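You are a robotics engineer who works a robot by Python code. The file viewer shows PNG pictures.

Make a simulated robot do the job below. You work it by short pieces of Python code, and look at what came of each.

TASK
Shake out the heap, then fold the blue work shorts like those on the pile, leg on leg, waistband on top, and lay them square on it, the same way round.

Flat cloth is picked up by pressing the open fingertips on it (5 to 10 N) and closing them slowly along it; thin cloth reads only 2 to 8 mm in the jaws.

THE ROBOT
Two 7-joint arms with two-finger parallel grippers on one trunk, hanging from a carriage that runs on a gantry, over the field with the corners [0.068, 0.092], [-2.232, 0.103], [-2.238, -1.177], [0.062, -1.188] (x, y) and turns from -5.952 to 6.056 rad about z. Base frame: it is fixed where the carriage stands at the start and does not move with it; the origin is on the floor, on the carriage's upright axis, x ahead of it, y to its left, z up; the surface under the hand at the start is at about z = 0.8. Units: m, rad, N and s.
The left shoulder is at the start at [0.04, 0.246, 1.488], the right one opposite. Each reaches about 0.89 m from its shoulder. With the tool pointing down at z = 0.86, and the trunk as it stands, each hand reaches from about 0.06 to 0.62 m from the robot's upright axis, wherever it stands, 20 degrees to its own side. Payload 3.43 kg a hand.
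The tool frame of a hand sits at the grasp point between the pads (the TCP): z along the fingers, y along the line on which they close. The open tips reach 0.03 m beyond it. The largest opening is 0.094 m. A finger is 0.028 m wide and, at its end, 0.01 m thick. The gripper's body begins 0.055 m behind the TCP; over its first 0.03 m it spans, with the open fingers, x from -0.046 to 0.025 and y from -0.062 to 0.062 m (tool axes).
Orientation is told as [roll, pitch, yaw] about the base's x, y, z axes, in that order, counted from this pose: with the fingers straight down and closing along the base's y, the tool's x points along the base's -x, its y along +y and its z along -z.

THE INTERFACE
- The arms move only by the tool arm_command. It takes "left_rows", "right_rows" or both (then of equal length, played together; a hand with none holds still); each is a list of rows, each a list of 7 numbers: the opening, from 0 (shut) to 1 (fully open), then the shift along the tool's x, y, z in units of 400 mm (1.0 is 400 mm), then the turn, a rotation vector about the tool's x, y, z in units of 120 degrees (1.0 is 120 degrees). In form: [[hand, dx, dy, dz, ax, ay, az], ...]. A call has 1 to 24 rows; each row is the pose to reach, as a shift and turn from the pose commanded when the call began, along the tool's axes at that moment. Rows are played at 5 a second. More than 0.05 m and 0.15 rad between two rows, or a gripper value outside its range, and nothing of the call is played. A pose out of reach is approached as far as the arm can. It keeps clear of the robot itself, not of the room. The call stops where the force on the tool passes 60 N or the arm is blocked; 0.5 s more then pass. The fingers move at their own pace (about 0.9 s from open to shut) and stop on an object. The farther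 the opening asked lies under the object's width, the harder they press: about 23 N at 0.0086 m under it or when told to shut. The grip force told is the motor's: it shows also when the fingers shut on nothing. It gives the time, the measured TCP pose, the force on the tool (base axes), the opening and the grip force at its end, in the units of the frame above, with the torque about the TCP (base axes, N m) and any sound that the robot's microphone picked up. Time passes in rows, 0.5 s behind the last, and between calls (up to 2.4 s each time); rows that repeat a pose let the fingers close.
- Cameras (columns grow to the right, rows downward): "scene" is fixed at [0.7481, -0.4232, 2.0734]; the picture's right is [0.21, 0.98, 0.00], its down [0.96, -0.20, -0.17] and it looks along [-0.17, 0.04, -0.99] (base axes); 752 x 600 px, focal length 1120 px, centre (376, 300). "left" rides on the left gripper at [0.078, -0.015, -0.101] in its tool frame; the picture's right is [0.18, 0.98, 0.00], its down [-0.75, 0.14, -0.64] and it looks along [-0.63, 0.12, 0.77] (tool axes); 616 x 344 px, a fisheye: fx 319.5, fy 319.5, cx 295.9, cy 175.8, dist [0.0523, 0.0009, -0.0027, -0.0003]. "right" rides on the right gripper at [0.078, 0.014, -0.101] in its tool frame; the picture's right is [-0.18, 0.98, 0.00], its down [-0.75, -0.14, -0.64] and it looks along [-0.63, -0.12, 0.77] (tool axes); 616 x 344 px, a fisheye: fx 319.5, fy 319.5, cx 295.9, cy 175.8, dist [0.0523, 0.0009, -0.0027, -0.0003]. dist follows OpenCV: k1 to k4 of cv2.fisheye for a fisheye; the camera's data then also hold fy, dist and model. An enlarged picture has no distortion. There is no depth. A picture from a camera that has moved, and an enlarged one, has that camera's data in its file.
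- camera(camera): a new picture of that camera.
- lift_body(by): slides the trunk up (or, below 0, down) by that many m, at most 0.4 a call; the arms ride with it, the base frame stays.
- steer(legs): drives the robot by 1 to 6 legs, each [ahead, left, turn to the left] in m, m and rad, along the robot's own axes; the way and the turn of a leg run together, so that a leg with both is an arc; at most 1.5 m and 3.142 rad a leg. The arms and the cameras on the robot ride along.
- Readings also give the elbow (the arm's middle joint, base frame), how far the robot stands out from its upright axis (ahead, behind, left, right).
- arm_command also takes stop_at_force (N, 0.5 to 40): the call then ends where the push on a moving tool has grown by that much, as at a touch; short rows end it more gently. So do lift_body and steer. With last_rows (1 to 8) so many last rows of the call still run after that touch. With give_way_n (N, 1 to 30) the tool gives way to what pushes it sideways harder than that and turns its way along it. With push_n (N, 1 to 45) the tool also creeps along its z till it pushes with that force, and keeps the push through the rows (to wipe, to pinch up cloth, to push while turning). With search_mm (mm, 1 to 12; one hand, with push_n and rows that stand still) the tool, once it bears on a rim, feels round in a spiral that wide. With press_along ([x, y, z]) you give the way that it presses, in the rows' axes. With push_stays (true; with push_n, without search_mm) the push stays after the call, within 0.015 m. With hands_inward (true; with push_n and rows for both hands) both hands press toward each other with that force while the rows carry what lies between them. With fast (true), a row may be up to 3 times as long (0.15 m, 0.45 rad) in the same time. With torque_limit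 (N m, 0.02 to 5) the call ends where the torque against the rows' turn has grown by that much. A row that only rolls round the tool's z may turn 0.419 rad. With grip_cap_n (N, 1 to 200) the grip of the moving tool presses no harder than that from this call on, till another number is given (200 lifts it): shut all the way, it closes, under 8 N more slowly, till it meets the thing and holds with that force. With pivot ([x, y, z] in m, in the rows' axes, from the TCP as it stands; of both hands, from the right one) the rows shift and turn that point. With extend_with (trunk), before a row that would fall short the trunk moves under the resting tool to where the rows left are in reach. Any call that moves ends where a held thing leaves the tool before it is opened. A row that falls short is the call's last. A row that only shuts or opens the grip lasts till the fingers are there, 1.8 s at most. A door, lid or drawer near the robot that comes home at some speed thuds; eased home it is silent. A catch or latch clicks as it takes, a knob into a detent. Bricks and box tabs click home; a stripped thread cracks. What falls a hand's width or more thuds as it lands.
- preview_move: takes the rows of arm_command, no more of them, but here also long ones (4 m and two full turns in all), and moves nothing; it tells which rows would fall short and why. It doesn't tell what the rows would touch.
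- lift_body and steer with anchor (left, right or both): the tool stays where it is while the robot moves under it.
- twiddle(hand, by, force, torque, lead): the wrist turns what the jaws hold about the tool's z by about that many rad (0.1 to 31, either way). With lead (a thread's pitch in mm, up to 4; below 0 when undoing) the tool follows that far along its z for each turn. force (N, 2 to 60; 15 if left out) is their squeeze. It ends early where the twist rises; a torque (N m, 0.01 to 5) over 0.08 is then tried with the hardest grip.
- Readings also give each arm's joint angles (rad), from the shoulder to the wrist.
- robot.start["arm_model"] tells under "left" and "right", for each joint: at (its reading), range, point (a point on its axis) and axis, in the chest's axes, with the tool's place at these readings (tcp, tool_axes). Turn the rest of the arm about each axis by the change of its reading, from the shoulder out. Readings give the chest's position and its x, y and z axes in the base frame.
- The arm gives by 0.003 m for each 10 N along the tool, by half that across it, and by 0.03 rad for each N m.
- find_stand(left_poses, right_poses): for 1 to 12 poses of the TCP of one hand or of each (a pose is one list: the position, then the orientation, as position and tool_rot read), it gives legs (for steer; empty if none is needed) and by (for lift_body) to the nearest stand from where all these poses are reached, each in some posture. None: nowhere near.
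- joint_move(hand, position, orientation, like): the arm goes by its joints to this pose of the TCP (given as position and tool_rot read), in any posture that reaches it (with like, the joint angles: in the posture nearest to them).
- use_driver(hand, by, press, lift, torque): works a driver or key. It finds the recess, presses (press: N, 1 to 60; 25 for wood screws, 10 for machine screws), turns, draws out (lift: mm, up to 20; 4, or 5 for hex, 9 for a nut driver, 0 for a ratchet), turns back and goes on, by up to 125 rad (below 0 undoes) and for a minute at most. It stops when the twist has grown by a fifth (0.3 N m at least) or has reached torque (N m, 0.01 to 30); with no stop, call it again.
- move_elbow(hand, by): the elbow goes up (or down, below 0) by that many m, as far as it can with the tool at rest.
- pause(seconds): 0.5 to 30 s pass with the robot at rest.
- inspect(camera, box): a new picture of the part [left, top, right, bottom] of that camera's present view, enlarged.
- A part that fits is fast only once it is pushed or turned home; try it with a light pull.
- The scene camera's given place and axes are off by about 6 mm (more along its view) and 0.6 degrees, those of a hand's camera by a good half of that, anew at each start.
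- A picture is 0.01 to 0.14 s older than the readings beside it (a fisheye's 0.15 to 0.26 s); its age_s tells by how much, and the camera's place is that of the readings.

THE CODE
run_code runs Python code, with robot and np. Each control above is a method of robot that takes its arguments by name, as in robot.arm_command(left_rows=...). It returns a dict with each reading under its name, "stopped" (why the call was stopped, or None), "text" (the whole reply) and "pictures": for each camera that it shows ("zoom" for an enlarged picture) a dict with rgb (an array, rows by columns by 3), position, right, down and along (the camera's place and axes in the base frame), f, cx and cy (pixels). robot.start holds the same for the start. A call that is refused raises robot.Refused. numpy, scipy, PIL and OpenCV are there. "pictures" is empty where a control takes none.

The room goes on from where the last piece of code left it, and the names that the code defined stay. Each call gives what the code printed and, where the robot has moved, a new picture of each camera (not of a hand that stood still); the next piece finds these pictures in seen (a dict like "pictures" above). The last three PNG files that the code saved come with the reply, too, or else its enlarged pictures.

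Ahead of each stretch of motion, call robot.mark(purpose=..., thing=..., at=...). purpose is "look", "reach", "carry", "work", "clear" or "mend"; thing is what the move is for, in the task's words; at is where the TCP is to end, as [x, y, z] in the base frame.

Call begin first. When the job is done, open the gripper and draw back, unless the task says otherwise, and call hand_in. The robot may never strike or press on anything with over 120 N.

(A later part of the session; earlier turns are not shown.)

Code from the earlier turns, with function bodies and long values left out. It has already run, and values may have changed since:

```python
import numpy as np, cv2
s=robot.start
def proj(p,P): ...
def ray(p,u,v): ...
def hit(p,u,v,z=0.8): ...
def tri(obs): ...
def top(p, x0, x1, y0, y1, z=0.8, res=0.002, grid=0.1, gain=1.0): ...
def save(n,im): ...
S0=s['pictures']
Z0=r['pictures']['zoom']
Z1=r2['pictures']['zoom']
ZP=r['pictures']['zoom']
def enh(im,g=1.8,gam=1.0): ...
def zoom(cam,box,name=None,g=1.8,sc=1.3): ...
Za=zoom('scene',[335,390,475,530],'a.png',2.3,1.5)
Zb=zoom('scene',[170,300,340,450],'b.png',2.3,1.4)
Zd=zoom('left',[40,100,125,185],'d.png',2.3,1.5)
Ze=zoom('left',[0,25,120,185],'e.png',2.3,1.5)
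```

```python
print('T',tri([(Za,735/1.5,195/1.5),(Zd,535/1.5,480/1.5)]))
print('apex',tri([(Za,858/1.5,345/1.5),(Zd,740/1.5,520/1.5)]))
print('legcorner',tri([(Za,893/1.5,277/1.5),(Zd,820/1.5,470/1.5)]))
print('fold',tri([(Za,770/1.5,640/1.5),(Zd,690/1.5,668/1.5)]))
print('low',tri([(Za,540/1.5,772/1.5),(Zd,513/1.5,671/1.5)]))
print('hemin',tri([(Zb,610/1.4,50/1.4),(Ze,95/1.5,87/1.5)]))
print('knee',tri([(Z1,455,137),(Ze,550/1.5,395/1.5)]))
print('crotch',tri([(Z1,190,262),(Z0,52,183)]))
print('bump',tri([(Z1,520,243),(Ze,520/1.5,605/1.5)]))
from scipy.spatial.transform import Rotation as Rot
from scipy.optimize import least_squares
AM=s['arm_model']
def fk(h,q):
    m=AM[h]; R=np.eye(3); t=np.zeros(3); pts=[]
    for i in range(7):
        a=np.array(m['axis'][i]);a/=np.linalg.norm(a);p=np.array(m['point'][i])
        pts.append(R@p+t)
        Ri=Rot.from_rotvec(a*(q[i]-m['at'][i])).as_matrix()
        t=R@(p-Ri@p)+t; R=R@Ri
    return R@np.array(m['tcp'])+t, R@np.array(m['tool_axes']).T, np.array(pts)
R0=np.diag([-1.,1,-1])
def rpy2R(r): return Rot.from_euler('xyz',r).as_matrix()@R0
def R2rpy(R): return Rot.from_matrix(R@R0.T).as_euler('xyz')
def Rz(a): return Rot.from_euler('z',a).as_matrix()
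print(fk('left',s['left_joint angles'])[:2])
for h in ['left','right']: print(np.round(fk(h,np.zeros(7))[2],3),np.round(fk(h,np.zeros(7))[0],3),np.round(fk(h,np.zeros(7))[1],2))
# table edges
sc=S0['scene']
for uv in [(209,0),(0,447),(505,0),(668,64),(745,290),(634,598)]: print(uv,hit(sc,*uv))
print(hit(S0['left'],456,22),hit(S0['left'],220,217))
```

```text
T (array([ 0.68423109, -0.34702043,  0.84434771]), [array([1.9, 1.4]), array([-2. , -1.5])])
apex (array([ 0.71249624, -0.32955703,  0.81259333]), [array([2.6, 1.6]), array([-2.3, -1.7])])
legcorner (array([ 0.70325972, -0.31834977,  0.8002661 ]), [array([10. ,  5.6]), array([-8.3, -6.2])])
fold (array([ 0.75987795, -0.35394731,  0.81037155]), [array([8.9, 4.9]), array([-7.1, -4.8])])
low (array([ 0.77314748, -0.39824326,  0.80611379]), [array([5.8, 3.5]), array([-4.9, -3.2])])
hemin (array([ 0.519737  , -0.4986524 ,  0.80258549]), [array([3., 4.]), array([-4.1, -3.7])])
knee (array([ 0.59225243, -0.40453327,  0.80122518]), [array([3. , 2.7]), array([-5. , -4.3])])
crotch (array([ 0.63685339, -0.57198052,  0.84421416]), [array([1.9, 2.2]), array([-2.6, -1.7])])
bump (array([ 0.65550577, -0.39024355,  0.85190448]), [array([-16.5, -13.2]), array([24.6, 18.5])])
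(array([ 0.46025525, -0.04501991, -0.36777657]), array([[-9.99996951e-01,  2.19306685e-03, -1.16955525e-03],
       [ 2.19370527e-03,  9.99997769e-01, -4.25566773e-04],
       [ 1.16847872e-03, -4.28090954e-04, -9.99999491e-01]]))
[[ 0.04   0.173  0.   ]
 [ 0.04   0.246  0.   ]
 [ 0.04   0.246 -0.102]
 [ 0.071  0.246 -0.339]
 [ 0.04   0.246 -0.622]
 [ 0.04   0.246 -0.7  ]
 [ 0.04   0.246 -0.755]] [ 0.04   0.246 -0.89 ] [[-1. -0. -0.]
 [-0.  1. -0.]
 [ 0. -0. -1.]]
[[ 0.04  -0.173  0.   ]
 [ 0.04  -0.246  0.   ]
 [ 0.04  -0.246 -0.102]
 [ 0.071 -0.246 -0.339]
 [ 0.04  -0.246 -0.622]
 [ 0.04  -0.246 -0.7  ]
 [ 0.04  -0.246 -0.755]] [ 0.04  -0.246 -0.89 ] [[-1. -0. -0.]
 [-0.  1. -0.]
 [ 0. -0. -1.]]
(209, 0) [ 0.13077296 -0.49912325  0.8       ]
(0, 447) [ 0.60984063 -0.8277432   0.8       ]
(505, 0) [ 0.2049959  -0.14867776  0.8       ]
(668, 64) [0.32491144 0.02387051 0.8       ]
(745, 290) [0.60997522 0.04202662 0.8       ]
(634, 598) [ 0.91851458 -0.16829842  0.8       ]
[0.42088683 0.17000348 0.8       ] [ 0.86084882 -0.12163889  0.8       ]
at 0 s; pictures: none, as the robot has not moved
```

```python
from scipy.spatial.transform import Slerp
from scipy.interpolate import PchipInterpolator
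TH=np.radians(-34.45); U=np.array([np.cos(TH),np.sin(TH),0]); V=np.array([-np.sin(TH),np.cos(TH),0]); Zv=np.array([0,0,1.])
def W(u,v,z): return U*u+V*v+Zv*z
def UV(p): p=np.asarray(p); return np.round([p@U,p@V,p[2]],4)
ST={'last':s}; CMD={}
def sync(r,hands=('left','right'),op=False):
    for h in hands:
        o=CMD[h][2] if h in CMD else 1.0
        CMD[h]=(np.array(r[h+'_position']),rpy2R(r[h+'_tool_rot']),o)
sync(s)
def show(r):
    ST['last']=r
    print('t',r['t'],'stopped:',r['stopped'],'| base',r['robot x, y, heading'],'chest z',r['chest position'][2])
    for h in ['left','right']:
        print(' ',h,r[h+'_position'],'uv',UV(r[h+'_position'])[:2],'rpy',r[h+'_tool_rot'],'F',r[h+'_contact_force'],'w',r[h+'_grip_width'],'gf',r[h+'_grip_force'],'q',r[h+'_joint angles'],'el',r[h+'_elbow'])
def toolR(z,x):
    z=np.array(z,float);z/=np.linalg.norm(z);x=np.array(x,float);x=x-z*(x@z);x/=np.linalg.norm(x)
    return np.stack([x,np.cross(z,x),z],1)
def down(yaw,pitch=0,roll=0):
    # yaw deg: where the camera looks; pitch deg>0: fingers lean that way; roll deg>0: fingers lean to its left
    return Rz(np.radians(yaw))@Rot.from_euler('y',-np.radians(pitch)).as_matrix()@Rot.from_euler('x',np.radians(roll)).as_matrix()@R0
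def curve(h,wps,M=400,start=None):
    st=start or CMD[h]; pts=[st]
    for w in wps:
        pv=pts[-1]; w=list(w)+[None]*(3-len(w))
        pts.append((pv[0] if w[0] is None else np.array(w[0],float),pv[1] if w[1] is None else w[1],pv[2] if w[2] is None else w[2]))
    return pts
def plan(paths,n=None,vmax=0.045,wmax=0.135,ts=None,ease=True,start=None):
    # paths: {hand:[(p,R,open),...]}, same number of waypoints each
    P={h:curve(h,w,start=(start or {}).get(h)) for h,w in paths.items()}
    K=len(next(iter(P.values())))
    if ts is None:
        seg=np.zeros(K-1)
        for h,p in P.items():
            for i in range(K-1):
                seg[i]=max(seg[i],np.linalg.norm(p[i+1][0]-p[i][0])/vmax,Rot.from_matrix(p[i][1].T@p[i+1][1]).magnitude()/wmax,0.5)
        ts=np.r_[0,np.cumsum(seg)]
    ts=np.array(ts,float); T=ts[-1]
    def samp(n):
        x=np.arange(1,n+1)/n
        if ease and n>=4:
            a=min(0.3,2.0/n); xx=np.linspace(0,1,1001); vv=np.clip(np.minimum(xx,1-xx)/a,0.15,1); ss=np.r_[0,np.cumsum((vv[1:]+vv[:-1])/2)]; x=np.interp(x,xx,ss/ss[-1])
        t=np.clip(x*T,0,T); out={}
        for h,p in P.items():
            pos=PchipInterpolator(ts,np.array([a[0] for a in p]))(t) if K>2 else np.array([p[0][0]+(p[1][0]-p[0][0])*k for k in x])
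            Rs=Slerp(ts,Rot.from_matrix([a[1] for a in p]))(t).as_matrix()
            op=np.interp(t,ts,[a[2] for a in p])
            out[h]=[(pos[i],Rs[i],float(np.clip(op[i],0,1))) for i in range(n)]
        return out
    if n: return samp(n)
    n=max(1,int(T))
    while True:
        out=samp(n); ok=True
        for h,l in out.items():
            l=[P[h][0]]+l
            for a,b in zip(l,l[1:]):
                if np.linalg.norm(a[0]-b[0])>vmax*1.08 or Rot.from_matrix(a[1].T@b[1]).magnitude()>wmax*1.08: ok=False
        if ok: return out
        n+=1
def rows(h,l,ref=None):
    p0,Rr,_=ref or CMD[h]
    return [[float(o)]+list(map(float,Rr.T@(p-p0)/0.4))+list(map(float,Rot.from_matrix(Rr.T@R).as_rotvec()/np.radians(120))) for p,R,o in l]
def preview(tr):
    n=len(next(iter(tr.values()))); idx=np.unique(np.round(np.linspace(0,n-1,min(n,24))).astype(int))
    r=robot.preview_move(**{h+'_rows':rows(h,[l[i] for i in idx]) for h,l in tr.items()}); print(n,'rows;',r['text']); return r
def play(tr,quiet=False,**kw):
    n=len(next(iter(tr.values()))); k=int(np.ceil(n/24)); m=int(np.ceil(n/k))
    for i in range(0,n,m):
        r=robot.arm_command(**{h+'_rows':rows(h,l[i:i+m]) for h,l in tr.items()},**kw)
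        for h,l in tr.items(): CMD[h]=l[i:i+m][-1]
        ST['last']=r
        bad=[h for h in tr if np.linalg.norm(np.array(r[h+'_position'])-CMD[h][0])>0.006]
        if r['stopped'] or bad or 'push_n' in kw:
            sync(r,tuple(tr)); 
            if r['stopped'] or bad: print('NOTE',r['stopped'],bad,[x for x in r['text'].split('\n') if ':' not in x[:32]]); break
    if not quiet: show(r)
    return r
def go(paths,n=None,vmax=0.045,wmax=0.135,ts=None,**kw): return play(plan(paths,n,vmax,wmax,ts),**kw)
def ik(h,p,R,base,q0=None,tries=6):
    x,y,hd,cz=base; Rb=Rz(hd); pc=Rb.T@(np.array(p)-[x,y,cz]); Rc=Rb.T@R
    lo,hi=np.array(AM[h]['range']).T; best=None; rng=np.random.default_rng(0)
    for k in range(tries):
        qq=np.clip(q0,lo+1e-3,hi-1e-3) if (k==0 and q0 is not None) else lo+(hi-lo)*rng.uniform(0.15,0.85,7)
        def f(q):
            a,b,_=fk(h,q); return np.r_[(a-pc)*10,Rot.from_matrix(b.T@Rc).as_rotvec()*2,0.004*(q-qq)]
        o=least_squares(f,qq,bounds=(lo,hi),max_nfev=60); e=np.linalg.norm(o.fun[:3])/10+np.linalg.norm(o.fun[3:6])/20
        if best is None or e<best[0]: best=(e,o.x)
        if e<0.001: break
    return round(best[0],4),np.round(best[1],2)
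B=(0.065,-0.56,np.radians(42),1.29)
for nm,h,p,R in [('lump','right',[0.773,-0.398,0.83],down(0)),('lump30','right',[0.773,-0.398,0.83],down(30)),
  ('hang','right',[0.55,-0.42,1.5],down(60,60)),
  ('layR0','right',W(0.77,0.22,1.3),down(55,60)),('layL0','left',W(0.40,0.22,1.3),down(55,60)),
  ('layR1','right',W(0.77,-0.27,0.84),down(55,40)),('layL1','left',W(0.40,-0.27,0.84),down(55,40)),('layL1v','left',W(0.40,-0.27,0.84),down(55,0))]:
    print(nm,ik(h,p,R,B,s[h+'_joint angles']))
# probe own trunk bottom
for z in [1.0,1.1,1.2]:
    tr=plan({'right':[([0.2,-0.2,z],down(90,80)),([0.0,0.0,z],down(90,90))]}); preview(tr)
```

```text
lump (np.float64(0.0), array([ 1.34,  0.28, -2.14,  0.42, -1.07,  0.46,  2.62]))
lump30 (np.float64(0.0), array([ 1.09,  0.31, -0.49,  0.24, -1.13, -0.93,  1.22]))
hang (np.float64(0.0), array([ 2.47,  0.98, -1.36,  2.01, -1.47,  0.12,  2.45]))
layR0 (np.float64(0.0), array([ 1.4 ,  0.68, -0.77,  1.47, -1.17, -0.6 ,  1.69]))
layL0 (np.float64(0.0), array([ 1.08,  0.28, -0.76,  1.83,  0.36, -1.82,  0.52]))
layR1 (np.float64(0.0), array([-0.01,  1.57, -1.44,  2.29,  0.62, -0.46,  1.  ]))
layL1 (np.float64(0.0), array([-0.66, -0.02, -1.2 ,  1.99,  1.47, -0.29, -0.31]))
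layL1v (np.float64(0.0), array([ 0.11,  0.39, -1.43,  2.19,  0.58, -1.87,  1.11]))
26 rows; every row is in reach
26 rows; every row is in reach
26 rows; every row is in reach
at 0 s; pictures: scene
```

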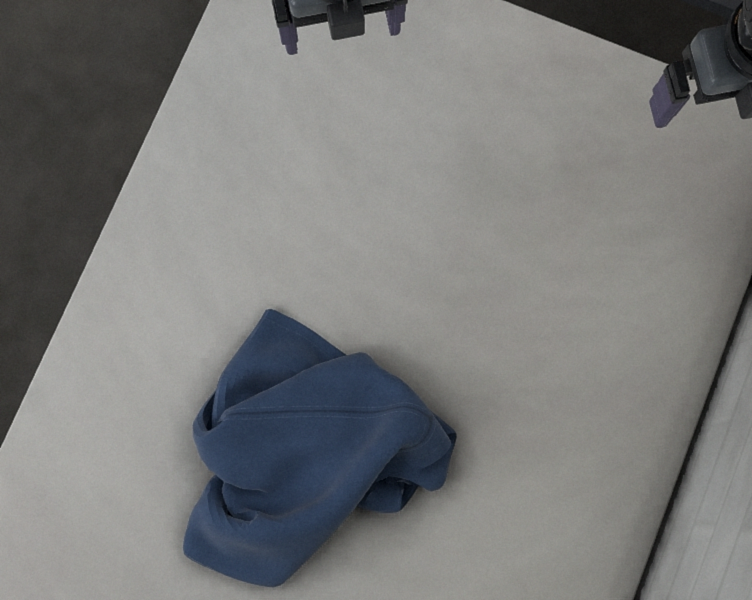

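```python
for z in [1.25,1.3,1.35,1.4]:
    tr=plan({'right':[([0.1,-0.25,z-0.1],down(90,80)),([0.02,-0.1,z],down(90,90)),([0.0,0.0,z],down(90,90))]}); print(z,end=' '); preview(tr)
```

```text
1.25 26 rows; right hand would fall short: row 19, 20, 21, 22, 23, 24 (row 19: joint 4 at its end (1 is at the shoulder); short by 0.017 m and 0.017 rad; the last pose is in reach with the trunk moved by 0.05 m; with extend_with the robot looks for a place from which the rows are in reach)
1.3 26 rows; right hand would fall short: row 19, 20, 21, 22, 23, 24 (row 19: joint 4 at its end (1 is at the shoulder); short by 0.079 m and 0.052 rad; the last pose is in reach with the trunk moved by 0.1 m; with extend_with the robot looks for a place from which the rows are in reach)
1.35 25 rows; right hand would fall short: row 17, 18, 19, 20, 21, 22, 23, 24 (row 17: joint 4 at its end (1 is at the shoulder); short by 0.027 m and 0.035 rad; no clear posture reaches the last pose from here; with extend_with the robot looks for a place from which the rows are in reach)
1.4 25 rows; right hand would fall short: row 15, 16, 17, 18, 19, 20, 21, 22, 23, 24 (row 15: joint 1, 4 at its end (1 is at the shoulder); short by 0.019 m and 0.087 rad; no clear posture reaches the last pose from here; with extend_with the robot looks for a place from which the rows are in reach)
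at 0 s; pictures: scene
```

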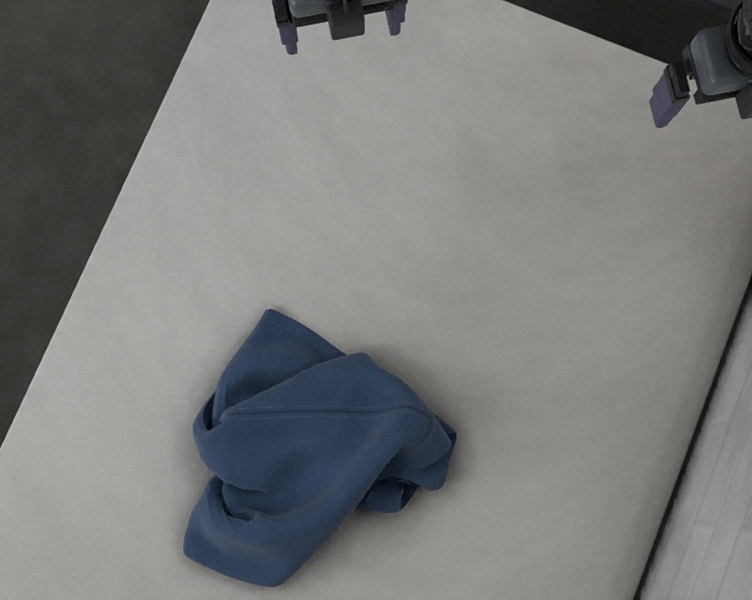

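```python
def leg_to(x,y,hd,base=None):
    bx,by,bh=base or ST['last']['robot x, y, heading']
    d=Rz(-bh)@np.array([x-bx,y-by,0]); th=hd-bh
    if abs(th)>1e-6: d=Rz(-th/2)@d*(th/2)/np.sin(th/2)
    return [float(d[0]),float(d[1]),float(th)]
robot.mark(purpose='reach',thing='heap of blue work shorts',at=[0.773,-0.398,0.83])
L=leg_to(0.085,-0.56,np.radians(46)); print(L)
r=robot.steer(legs=[L]); sync(r); show(r); print(r['text'])
```

```text
[-0.14677817820646336, -0.5627094830684412, 0.8028514559173916]
t 3.1 stopped: None | base [0.0657, -0.5531, 0.821] chest z 1.4884
  left [0.4116, -0.2485, 1.1203] uv [0.48   0.0279] rpy [0.0, 0.0, 0.822] F [0.3, -0.6, -2.0] w 0.0941 gf 0.1 q [0.445, -0.15, -0.756, 1.538, 0.48, -2.009, 0.305] el [0.076, -0.288, 1.199]
  right [0.5278, -0.5893, 1.035] uv [ 0.7686 -0.1874] rpy [0.0, 0.0, 0.826] F [-0.3, 0.1, 0.6] w 0.0941 gf 0.0 q [0.45, 1.288, -0.984, 2.112, -1.248, -0.48, 2.222] el [0.552, -0.86, 1.388]
t: 3.1
left_position: [0.4116, -0.2485, 1.1203]
left_tool_rot: [0.0, 0.0, 0.822]
left_contact_force: [0.3, -0.6, -2.0]
left_ft_torque: [0.05, 0.01, 0.14]
left_grip_width: 0.0941
left_grip_force: 0.1
left_joint angles: [0.445, -0.15, -0.756, 1.538, 0.48, -2.009, 0.305]
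left_elbow: [0.076, -0.288, 1.199]
right_position: [0.5278, -0.5893, 1.035]
right_tool_rot: [0.0, 0.0, 0.826]
right_contact_force: [-0.3, 0.1, 0.6]
right_ft_torque: [-0.03, -0.07, 0.03]
right_grip_width: 0.0941
right_grip_force: 0.0
right_joint angles: [0.45, 1.288, -0.984, 2.112, -1.248, -0.48, 2.222]
right_elbow: [0.552, -0.86, 1.388]
trunk travel left (down, up): [-0.641, 0.14]
robot x, y, heading: [0.0657, -0.5531, 0.821]
stands out: [0.51, 0.09, 0.31, 0.64]
chest position: [0.0654, -0.5559, 1.4884]
chest axes: [[0.6802, 0.733, -0.0002], [-0.733, 0.6802, -0.0009], [-0.0006, 0.0007, 1.0]]
at 3 s; pictures: scene, right, left
```

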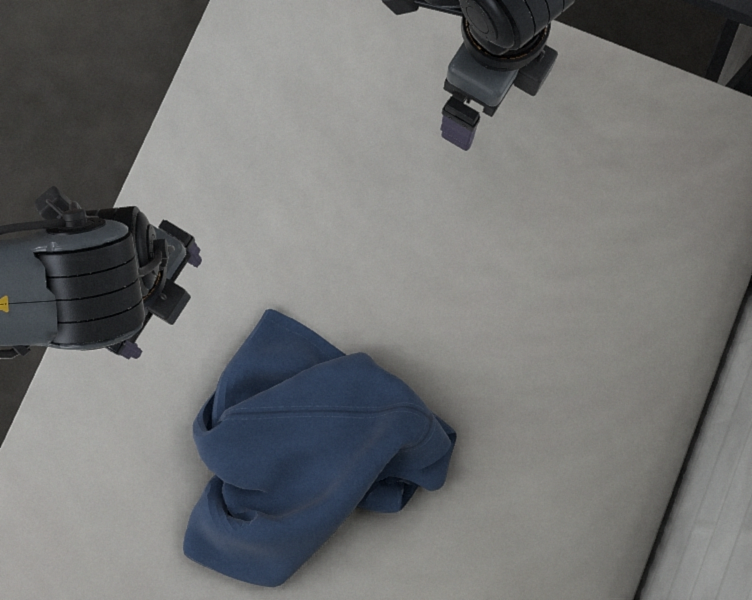

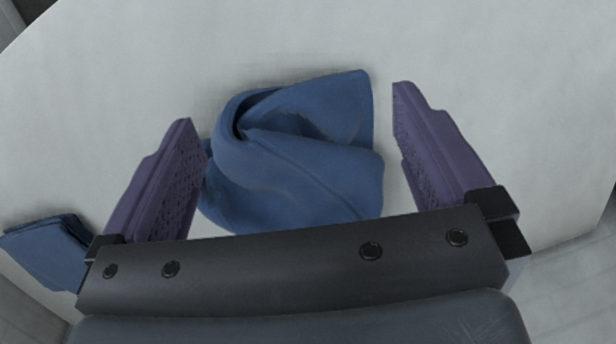

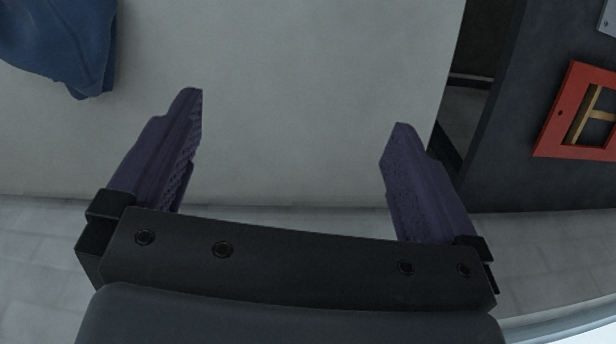

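```python
S1=dict(seen)
ZP2=zoom('right',[0,200,105,305],'a.png',1.8,1.5)
Zg=zoom('left',[400,0,616,250],'b.png',2.0,1.3)
save('c.png',top(S1['left'],-0.6,1.0,-0.6,1.2,res=0.002,gain=1.8))
```

```text
at 3 s; pictures: a.png, b.png, c.png
```

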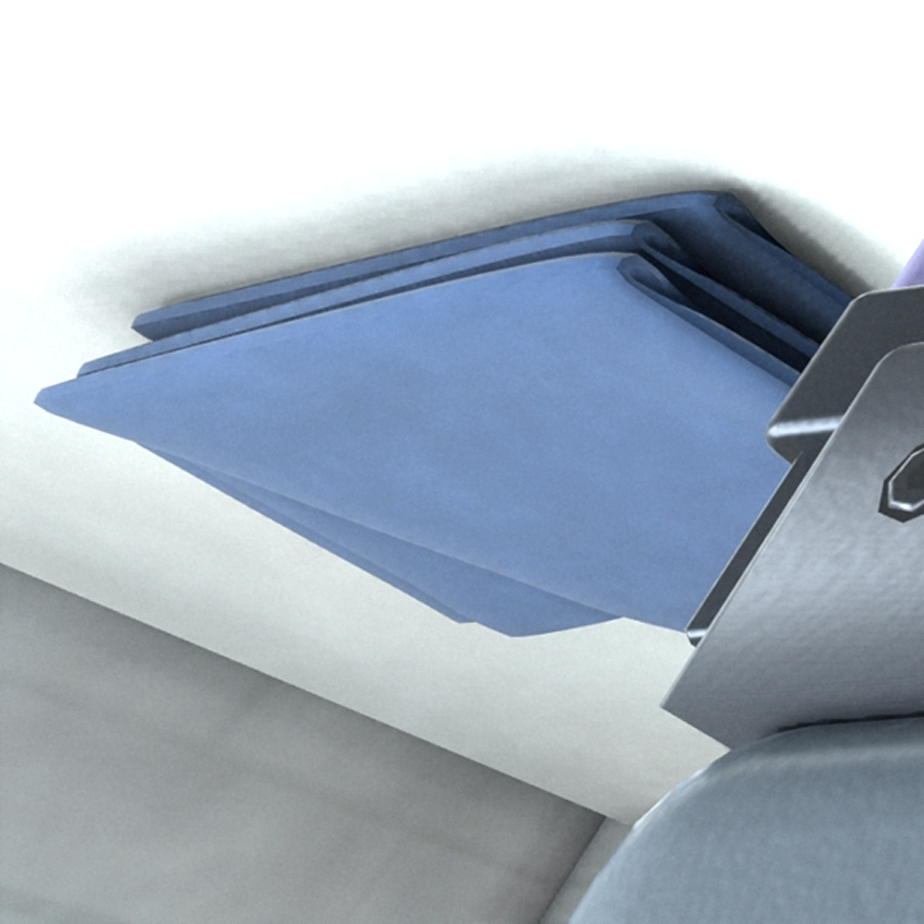

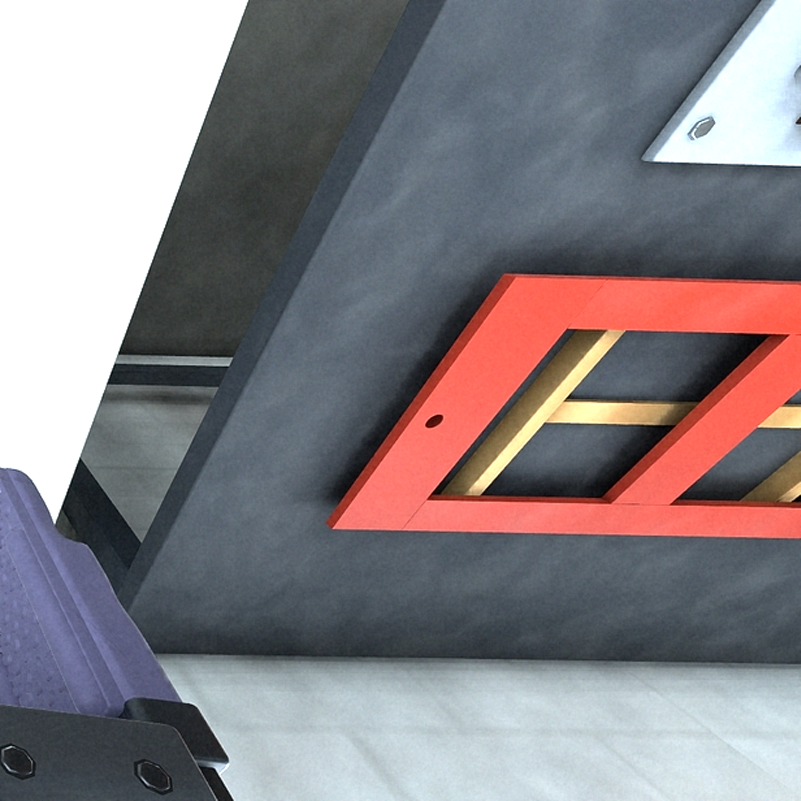

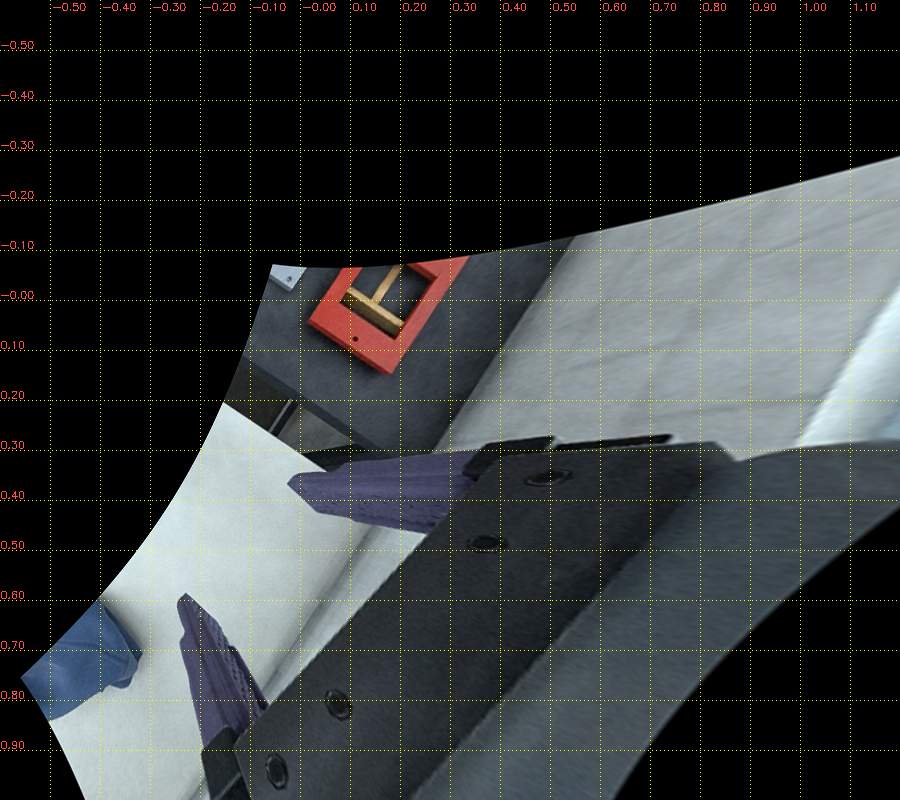

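```python
for nm,a,b in [('top fold near',(3,296),(619,264)),('mid fold near',(25,270),(637,228)),('low fold near',(104,229),(720,196)),('hem corner',(413,694),(514,637)),('hem corner2',(380,692),(462,623)),('notch',(443,652),(622,618))]:
    X,e=tri([(ZP,a[0]/1.6,a[1]/1.6),(ZP2,b[0]/1.5,b[1]/1.5)]); print(nm,np.round(X,3),UV(X),e)
def topuv(p,u0,u1,v0,v1,z=0.8,res=0.001,grid=0.05,gain=1.0):
    us=np.arange(u0,u1,res);vs=np.arange(v0,v1,res)
    A,Bv=np.meshgrid(us,vs,indexing='ij')
    uv=proj(p,A[...,None]*U+Bv[...,None]*V+z*Zv).astype(np.float32)
    im=cv2.remap(np.ascontiguousarray(p['rgb']),uv[...,0],uv[...,1],cv2.INTER_CUBIC)
    im=np.clip(im*float(gain),0,255).astype(np.uint8)
    if grid:
        for x in np.arange(np.ceil(u0/grid-1e-6)*grid,u1,grid):
            r=int(round((x-u0)/res))
            if r<im.shape[0]: im[r,::6]=(255,160,0); cv2.putText(im,'%.2f'%x,(0,r-2),0,0.38,(255,0,0),1)
        for y in np.arange(np.ceil(v0/grid-1e-6)*grid,v1,grid):
            c=int(round((y-v0)/res))
            if c<im.shape[1]: im[::6,c]=(255,160,0); cv2.putText(im,'%.2f'%y,(c+2,10),0,0.38,(255,0,0),1)
    return im
save('a.png',np.hstack([topuv(ZP,1.13,1.58,-0.17,0.27,z=0.836,res=0.0007,gain=1.6),topuv(ZP2,1.13,1.58,-0.17,0.27,z=0.836,res=0.0007,gain=1.6)]))
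```

```text
top fold near [ 0.993 -0.745  0.839] [ 1.2404 -0.0528  0.839 ] [array([-2.8,  4.3]), array([ 4.1, -4.9])]
mid fold near [ 0.992 -0.748  0.826] [ 1.2413 -0.0555  0.8265] [array([-2. ,  3.2]), array([ 3. , -3.6])]
low fold near [ 0.987 -0.734  0.808] [ 1.2296 -0.0468  0.8079] [array([-2.1,  3.7]), array([ 3.3, -4.1])]
hem corner [ 1.318 -0.746  0.837] [1.5091 0.13   0.8374] [array([-2.1,  3.1]), array([ 3.1, -3.5])]
hem corner2 [ 1.326 -0.768  0.834] [1.5276 0.1172 0.8342] [array([-2. ,  2.9]), array([ 3. , -3.3])]
notch [ 1.266 -0.71   0.838] [1.4459 0.1307 0.8381] [array([-2.4,  3.6]), array([ 3.3, -4.1])]
at 3 s; pictures: a.png
```

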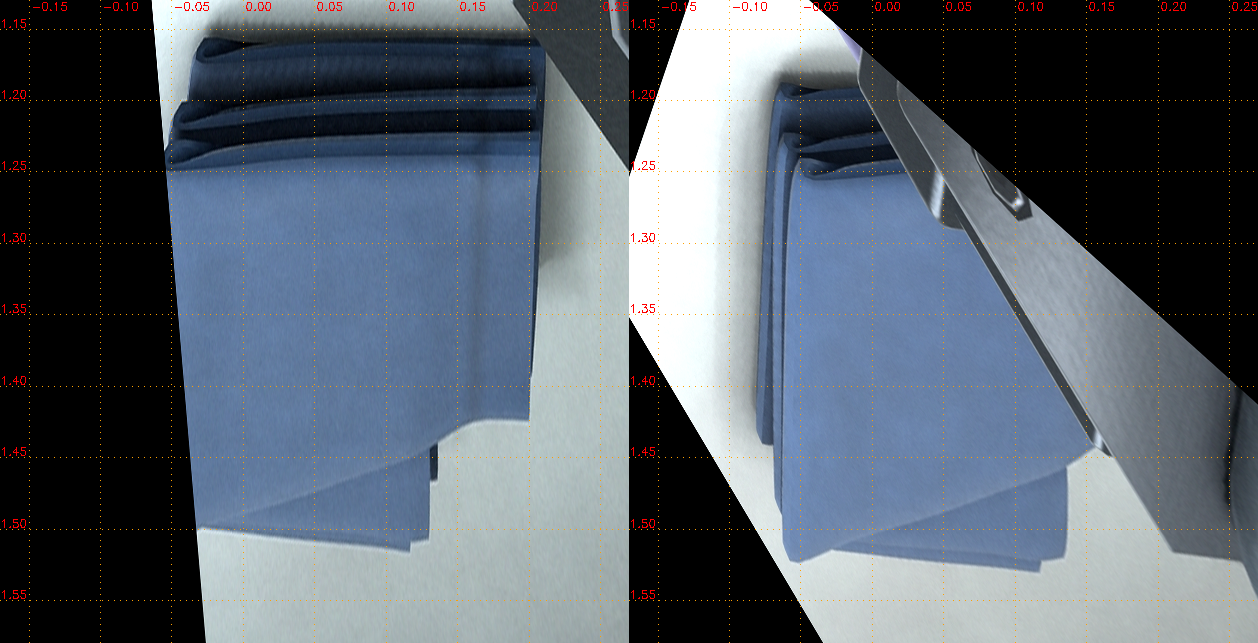

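```python
G1=hit(Za,480/1.5,715/1.5,0.81); print(G1)
robot.mark(purpose='reach',thing='waistband corner of the blue work shorts',at=[float(G1[0]),float(G1[1]),0.83])
tr=plan({'right':[([G1[0],G1[1],1.13],down(134),0.65)]}); pv=preview(tr)
if 'every row' in pv['text']:
    play(tr)
    r=robot.lift_body(by=-0.2,anchor='left'); sync(r); show(r)
    Zh=zoom('right',[190,0,430,200],'a.png',1.8,1.5)
```

```text
[ 0.76028544 -0.40772506  0.81      ]
13 rows; every row is in reach
t 6.2 stopped: None | base [0.0659, -0.5526, 0.821] chest z 1.4897
  left [0.4113, -0.2472, 1.1202] uv [0.479  0.0288] rpy [0.002, 0.0, 0.822] F [0.8, 0.9, 0.0] w 0.0941 gf 0.0 q [0.443, -0.152, -0.756, 1.534, 0.48, -2.007, 0.305] el [0.076, -0.288, 1.2]
  right [0.7602, -0.4071, 1.1299] uv [0.8572 0.0943] rpy [-0.002, -0.005, 2.337] F [-1.3, 1.5, -0.6] w 0.0611 gf 0.1 q [1.539, 0.749, -1.859, 1.077, -1.283, 0.129, 0.405] el [0.608, -0.639, 1.472]
t 7.1 stopped: None | base [0.0659, -0.5526, 0.821] chest z 1.484
  left [0.4115, -0.2475, 1.1205] uv [0.4793 0.0287] rpy [0.0, 0.0, 0.822] F [2.9, 1.2, -1.1] w 0.0941 gf 0.1 q [0.424, -0.171, -0.707, 1.553, 0.36, -2.011, 0.382] el [0.076, -0.295, 1.193]
  right [0.76, -0.4068, 1.1251] uv [0.8568 0.0945] rpy [-0.002, -0.005, 2.335] F [-1.3, -0.4, 0.8] w 0.0611 gf 0.1 q [1.562, 0.745, -1.902, 1.087, -1.264, 0.154, 0.422] el [0.608, -0.638, 1.472]
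at 7 s; pictures: scene, right, a.png
```

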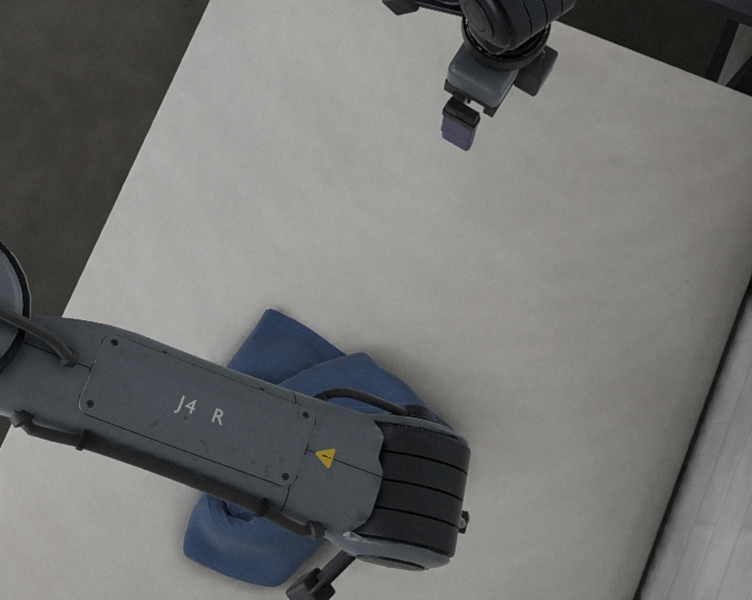

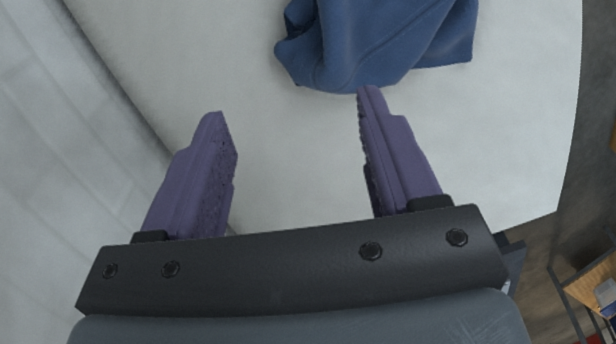

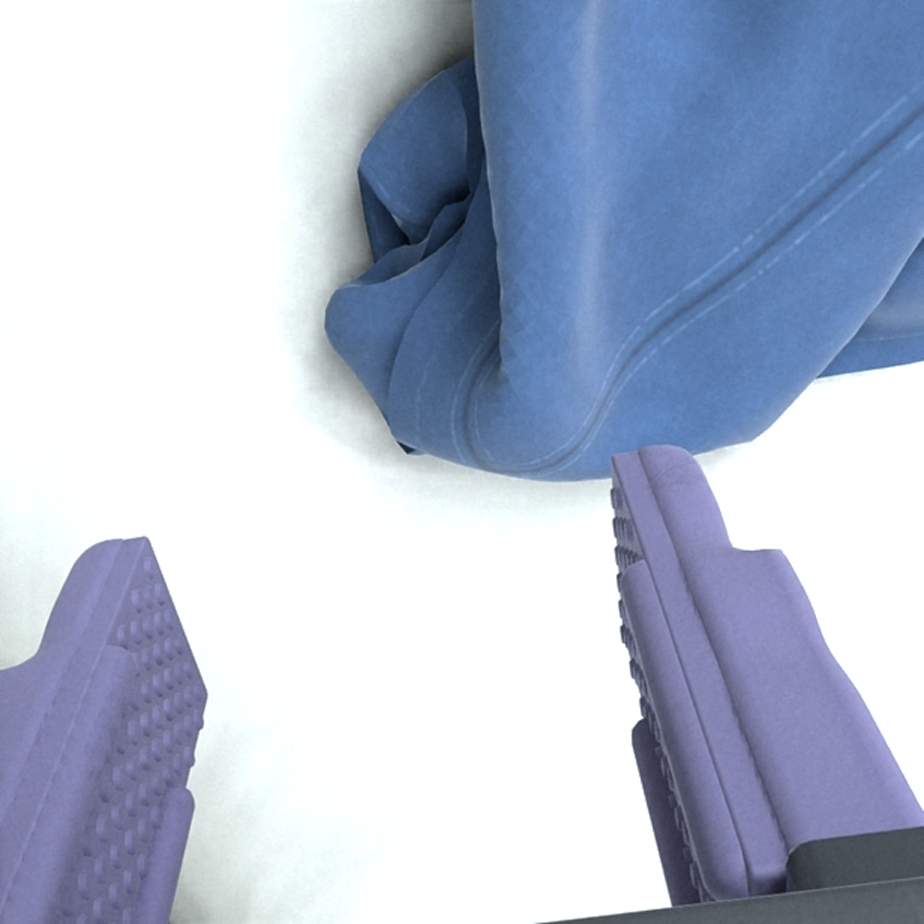

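```python
r=robot.lift_body(by=-0.19); sync(r); show(r)
Zi=zoom('right',[190,10,400,200],'a.png',1.8,1.6)
```

```text
t 10.0 stopped: None | base [0.0659, -0.5526, 0.821] chest z 1.2943
  left [0.4113, -0.2469, 0.9309] uv [0.4788 0.0291] rpy [0.002, 0.0, 0.822] F [1.3, 0.7, -1.9] w 0.0941 gf 0.0 q [0.422, -0.171, -0.702, 1.555, 0.347, -2.011, 0.389] el [0.076, -0.296, 1.003]
  right [0.7601, -0.4069, 0.9358] uv [0.857  0.0944] rpy [-0.002, -0.005, 2.335] F [-0.4, 0.5, 0.3] w 0.0611 gf 0.1 q [1.564, 0.745, -1.904, 1.087, -1.264, 0.154, 0.424] el [0.608, -0.638, 1.282]
at 10 s; pictures: scene, right, left, a.png
```

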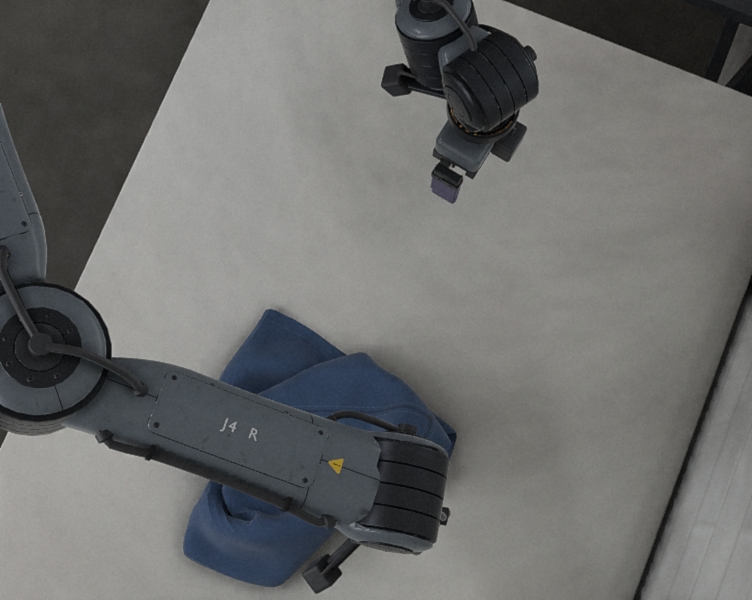

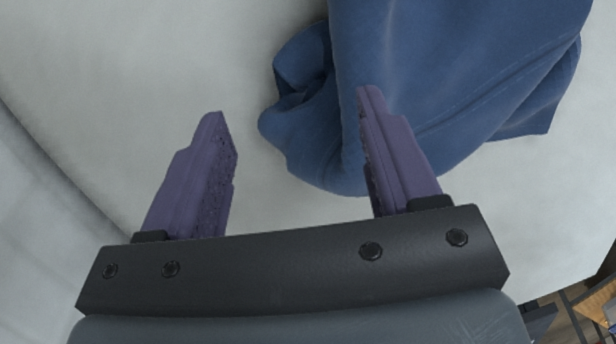

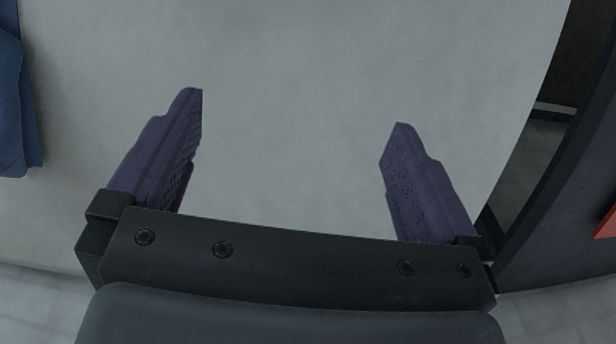

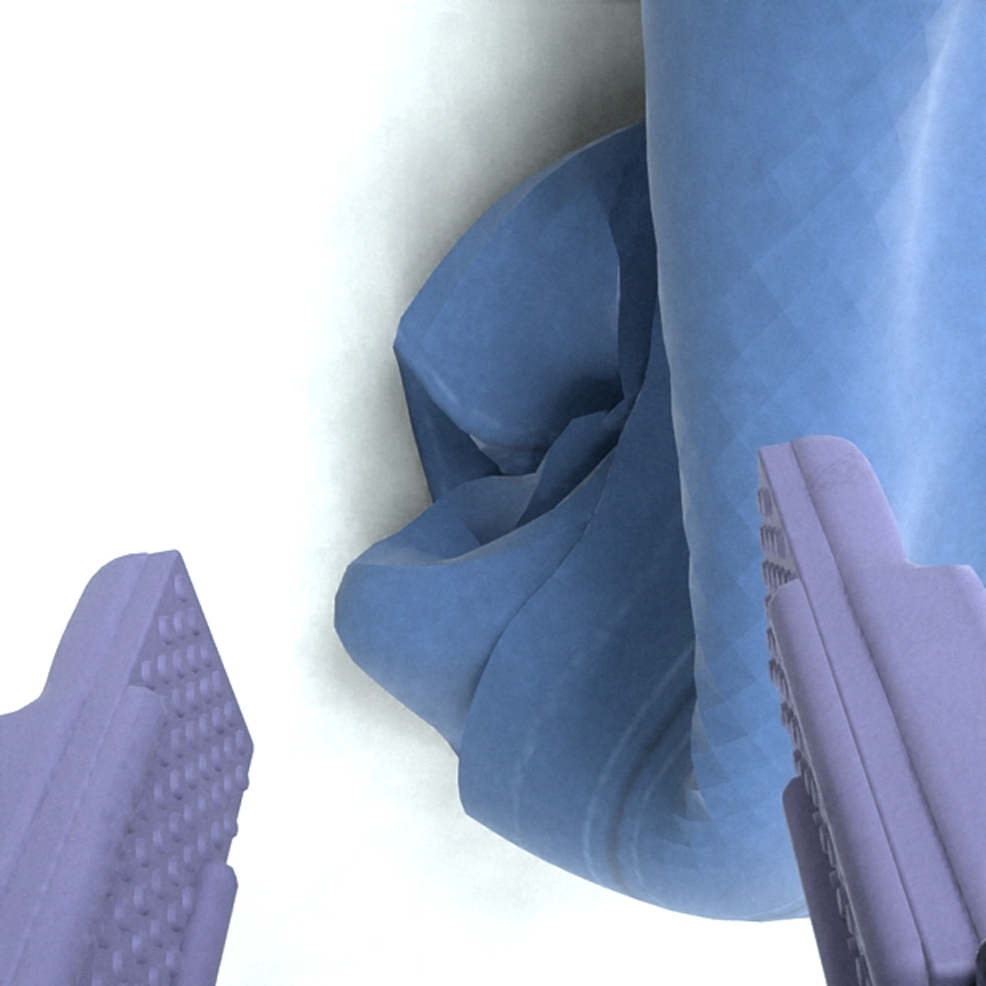

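```python
Zj=zoom('right',[262,25,342,115],'a.png',2.6,1.7)
for nm,obs in [('corner',[(Za,540/1.5,772/1.5),(Zi,397/1.6,343/1.6),(Zh,359/1.5,168/1.5),(Zd,513/1.5,671/1.5)]),
               ('corner2',[(Zi,397/1.6,343/1.6),(Zh,359/1.5,168/1.5)]),
               ('fold',[(Za,770/1.5,640/1.5),(Zi,336/1.6,610/1.6),(Zh,326/1.5,315/1.5)]),
               ('apex',[(Za,858/1.5,345/1.5),(Zi,465/1.6,812/1.6),(Zh,390/1.5,430/1.5)]),
               ('bump',[(Za,310/1.5,720/1.5),(Zi,600/1.6,195/1.6)]),
               ('notch',[(Za,530/1.5,595/1.5),(Zi,535/1.6,470/1.6)])]:
    X,e=tri(obs); print(nm,np.round(X,4),e)
```

```text
corner [ 0.772  -0.3964  0.8088] [array([11.8, -2.3]), array([ 4.8, -4.9]), array([-1.1, -1.6]), array([-4.9, -0.4])]
corner2 [ 0.7724 -0.3969  0.8145] [array([3.2, 0.7]), array([-1.7, -0.4])]
fold [ 0.759  -0.3558  0.8316] [array([5.5, 2.7]), array([4.8, 4. ]), array([ 0.2, -3.4])]
apex [ 0.7149 -0.3302  0.83  ] [array([6.7, 8.6]), array([ 6.9, -1.1]), array([1. , 1.1])]
bump [ 0.7566 -0.4349  0.8126] [array([7.6, 4.7]), array([ 9.1, -2.5])]
notch [ 0.743  -0.3946  0.8233] [array([3.3, 3. ]), array([ 4.1, -0.4])]
at 10 s; pictures: a.png
```

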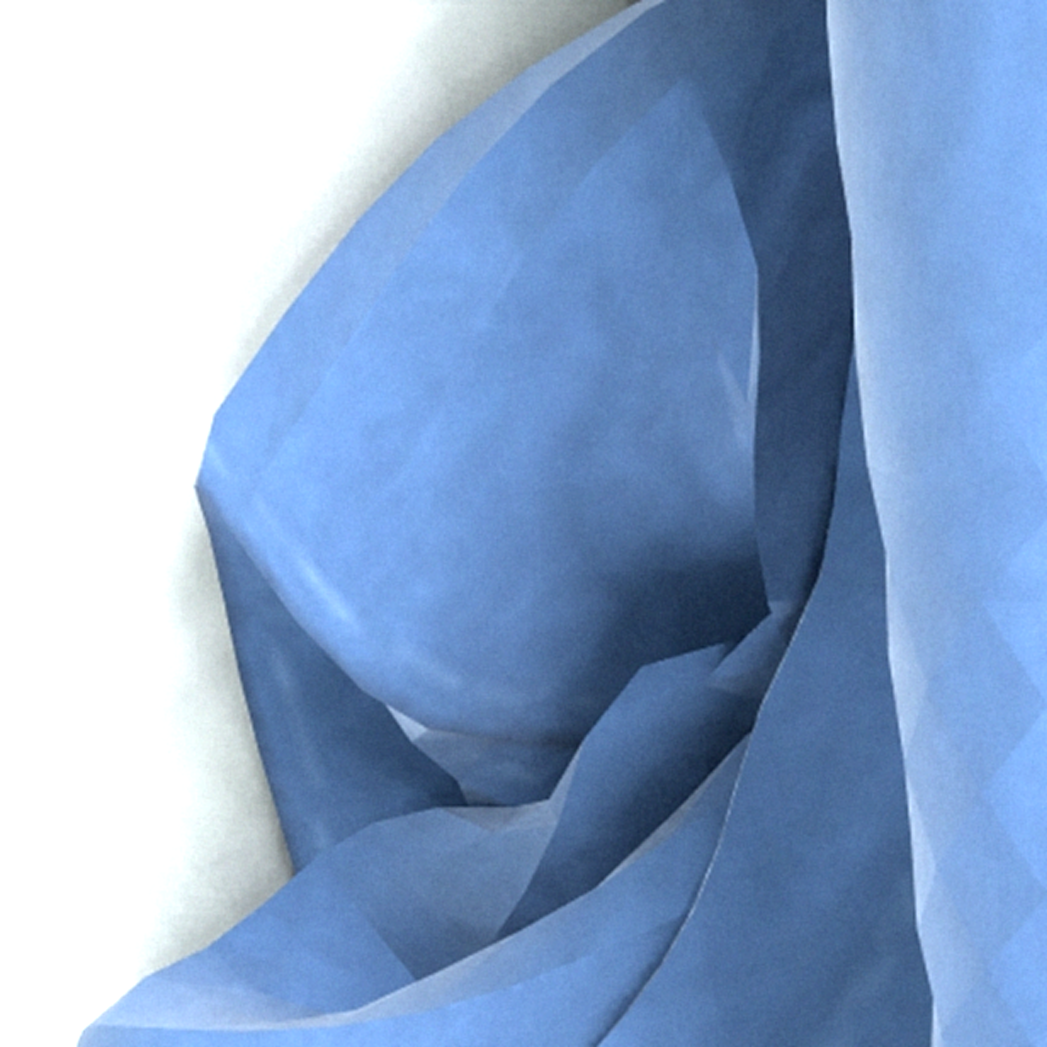

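```python
Rg=down(134); cdir=Rg[:,1]*np.sign(Rg[0,1]); tdir=np.array([-cdir[1],cdir[0],0])
for nm,X in [('corner',np.array([0.772,-0.3966,0.81])),('sil',hit(Zi,655/1.6,250/1.6,0.845)),('sil83',hit(Zi,655/1.6,250/1.6,0.83)),('fold',hit(Zi,435/1.6,500/1.6,0.82))]: print(nm,X@cdir,X@tdir)
c0=np.array([0.772,-0.3966,0])@cdir; t0=np.array([0.772,-0.3966,0])@tdir
G=cdir*(c0-0.010)+tdir*(t0-0.005); print(G)
go({'right':[(G+[0,0,0.88],Rg,0.5),(G+[0,0,0.848],Rg,0.5)]},vmax=0.025)
r=go({'right':[(G+[0,0,0.822],Rg,0.5)]},n=5,stop_at_force=6)
Zk=zoom('right',[190,10,400,200],'a.png',1.8,1.3)
```

```text
corner 0.2798288161374002 -0.8215664268086551
sil 0.2387427961907611 -0.8387497991223981
sil83 0.23792433787576334 -0.8339902871436323
fold 0.2798484877147608 -0.7963126457461538
[ 0.76827989 -0.40714328 -0.        ]
t 11.4 stopped: None | base [0.0659, -0.5526, 0.821] chest z 1.2943
  left [0.4116, -0.2473, 0.9307] uv [0.4793 0.0289] rpy [0.0, 0.0, 0.822] F [1.2, 0.2, -0.7] w 0.0941 gf 0.0 q [0.422, -0.171, -0.702, 1.555, 0.349, -2.011, 0.389] el [0.076, -0.296, 1.003]
  right [0.769, -0.4075, 0.8482] uv [0.8647 0.099 ] rpy [0.002, 0.007, 2.344] F [-0.7, -0.2, 3.0] w 0.047 gf 0.0 q [1.391, 0.628, -1.934, 0.85, -1.121, 0.183, 0.342] el [0.595, -0.604, 1.231]
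NOTE stopped in row 4 (right hand): the force on the tool changed by as much as was asked; the commanded pose now lies on the row's line, as far along as the tool got ['right'] ["right joints allow a turn about the tool's z of: [3.142, -3.665]"]
t 12.9 stopped: stopped in row 4 (right hand): the force on the tool changed by as much as was asked; the commanded pose now lies on the row's line, as far along as the tool got | base [0.0659, -0.5526, 0.821] chest z 1.2942
  left [0.4119, -0.2471, 0.9306] uv [0.4794 0.0292] rpy [0.0, 0.0, 0.822] F [2.0, -0.3, 1.2] w 0.0941 gf 0.0 q [0.422, -0.171, -0.702, 1.555, 0.349, -2.011, 0.389] el [0.076, -0.296, 1.003]
  right [0.7684, -0.4065, 0.8392] uv [0.8636 0.0995] rpy [0.009, 0.003, 2.344] F [-0.1, 0.7, 2.3] w 0.0469 gf 0.0 q [1.372, 0.607, -1.937, 0.812, -1.112, 0.197, 0.33] el [0.592, -0.598, 1.225]
at 13 s; pictures: scene, right, a.png
```

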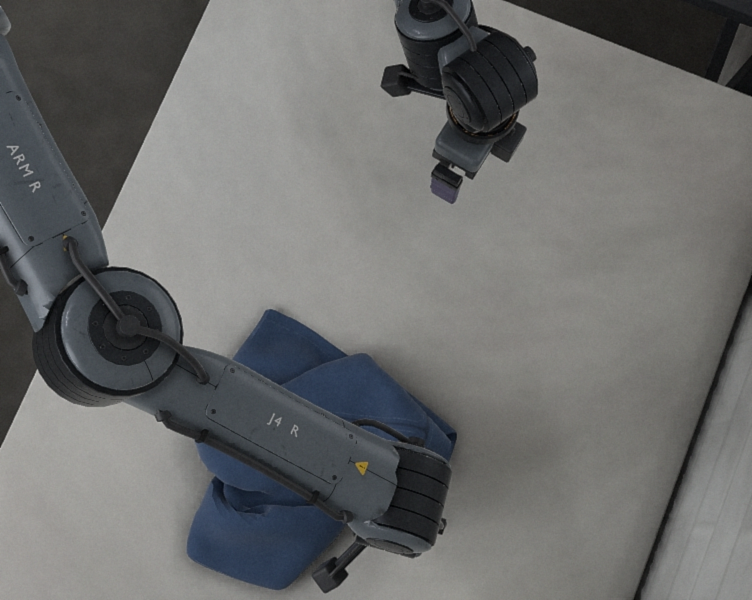

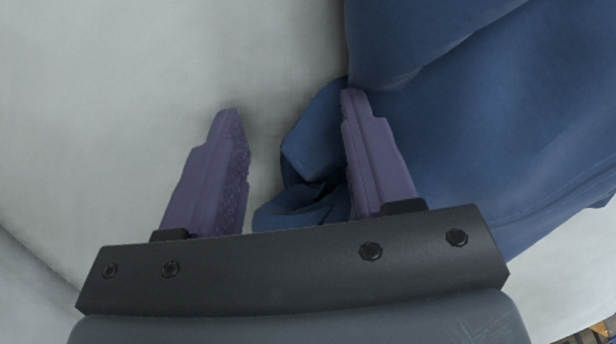

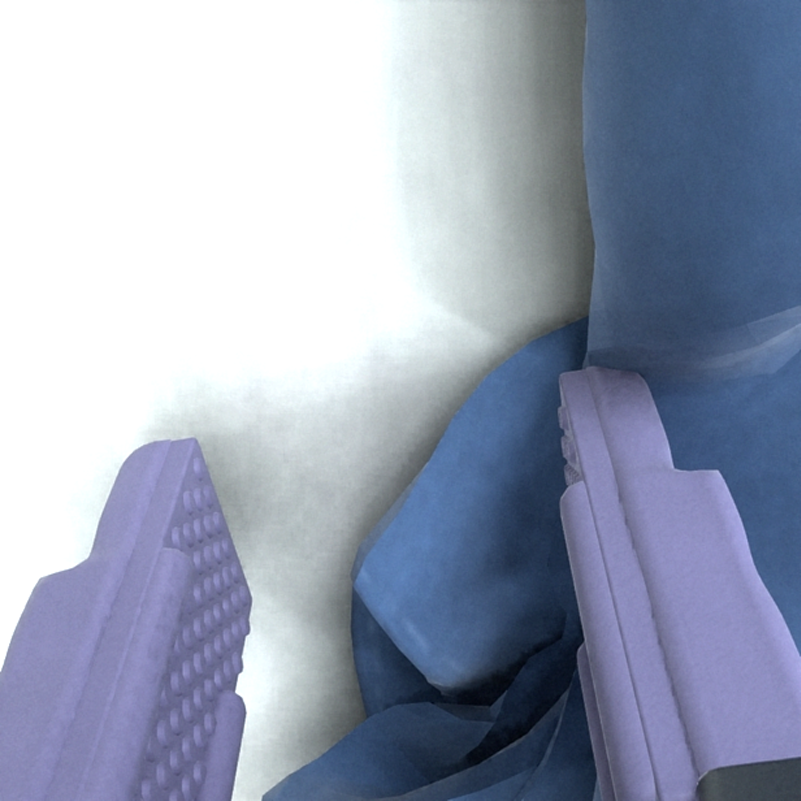

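```python
def pinch(hands,n=8,push=7,pre=3,**kw):
    tr={h:[(CMD[h][0],CMD[h][1],CMD[h][2])]*pre+[(CMD[h][0],CMD[h][1],CMD[h][2]*(1-(i+1)/n)) for i in range(n)]+[(CMD[h][0],CMD[h][1],0.)]*2 for h in hands}
    return play(tr,push_n=push,**kw)
r=pinch(['right'],pre=4)
print(r['text'][:600])
Zk=zoom('right',[190,30,400,220],'a.png',1.8,1.3)
```

```text
t 21.0 stopped: None | base [0.0659, -0.5526, 0.821] chest z 1.2943
  left [0.4118, -0.2476, 0.9305] uv [0.4796 0.0288] rpy [0.0, 0.0, 0.822] F [2.3, 1.1, -0.1] w 0.0941 gf 0.2 q [0.422, -0.171, -0.702, 1.555, 0.349, -2.009, 0.389] el [0.076, -0.296, 1.003]
  right [0.7684, -0.4079, 0.8351] uv [0.8644 0.0983] rpy [0.009, 0.005, 2.346] F [-1.9, -1.8, 7.1] w 0.0066 gf 3.7 q [1.363, 0.602, -1.937, 0.799, -1.107, 0.199, 0.323] el [0.591, -0.597, 1.222]
t: 21.0
left_position: [0.4118, -0.2476, 0.9305]
left_tool_rot: [0.0, 0.0, 0.822]
left_contact_force: [2.3, 1.1, -0.1]
left_mean force: [2.14, 0.75, 0.11]
left_ft_torque: [-0.14, 0.26, 0.14]
left_grip_width: 0.0941
left_grip_force: 0.2
left_joint angles: [0.422, -0.171, -0.702, 1.555, 0.349, -2.009, 0.389]
left_elbow: [0.076, -0.296, 1.003]
right_position: [0.7684, -0.4079, 0.8351]
right_tool_rot: [0.009, 0.005, 2.346]
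right_contact_force: [-1.9, -1.8, 7.1]
right_mean force: [-1.46, -1.23, 6.55]
right_ft_torque: [0.08, 0.06, 0.21]
right_grip_width: 0.0066
right_grip_force: 3.7
right_joint angl
at 21 s; pictures: scene, right, a.png
```

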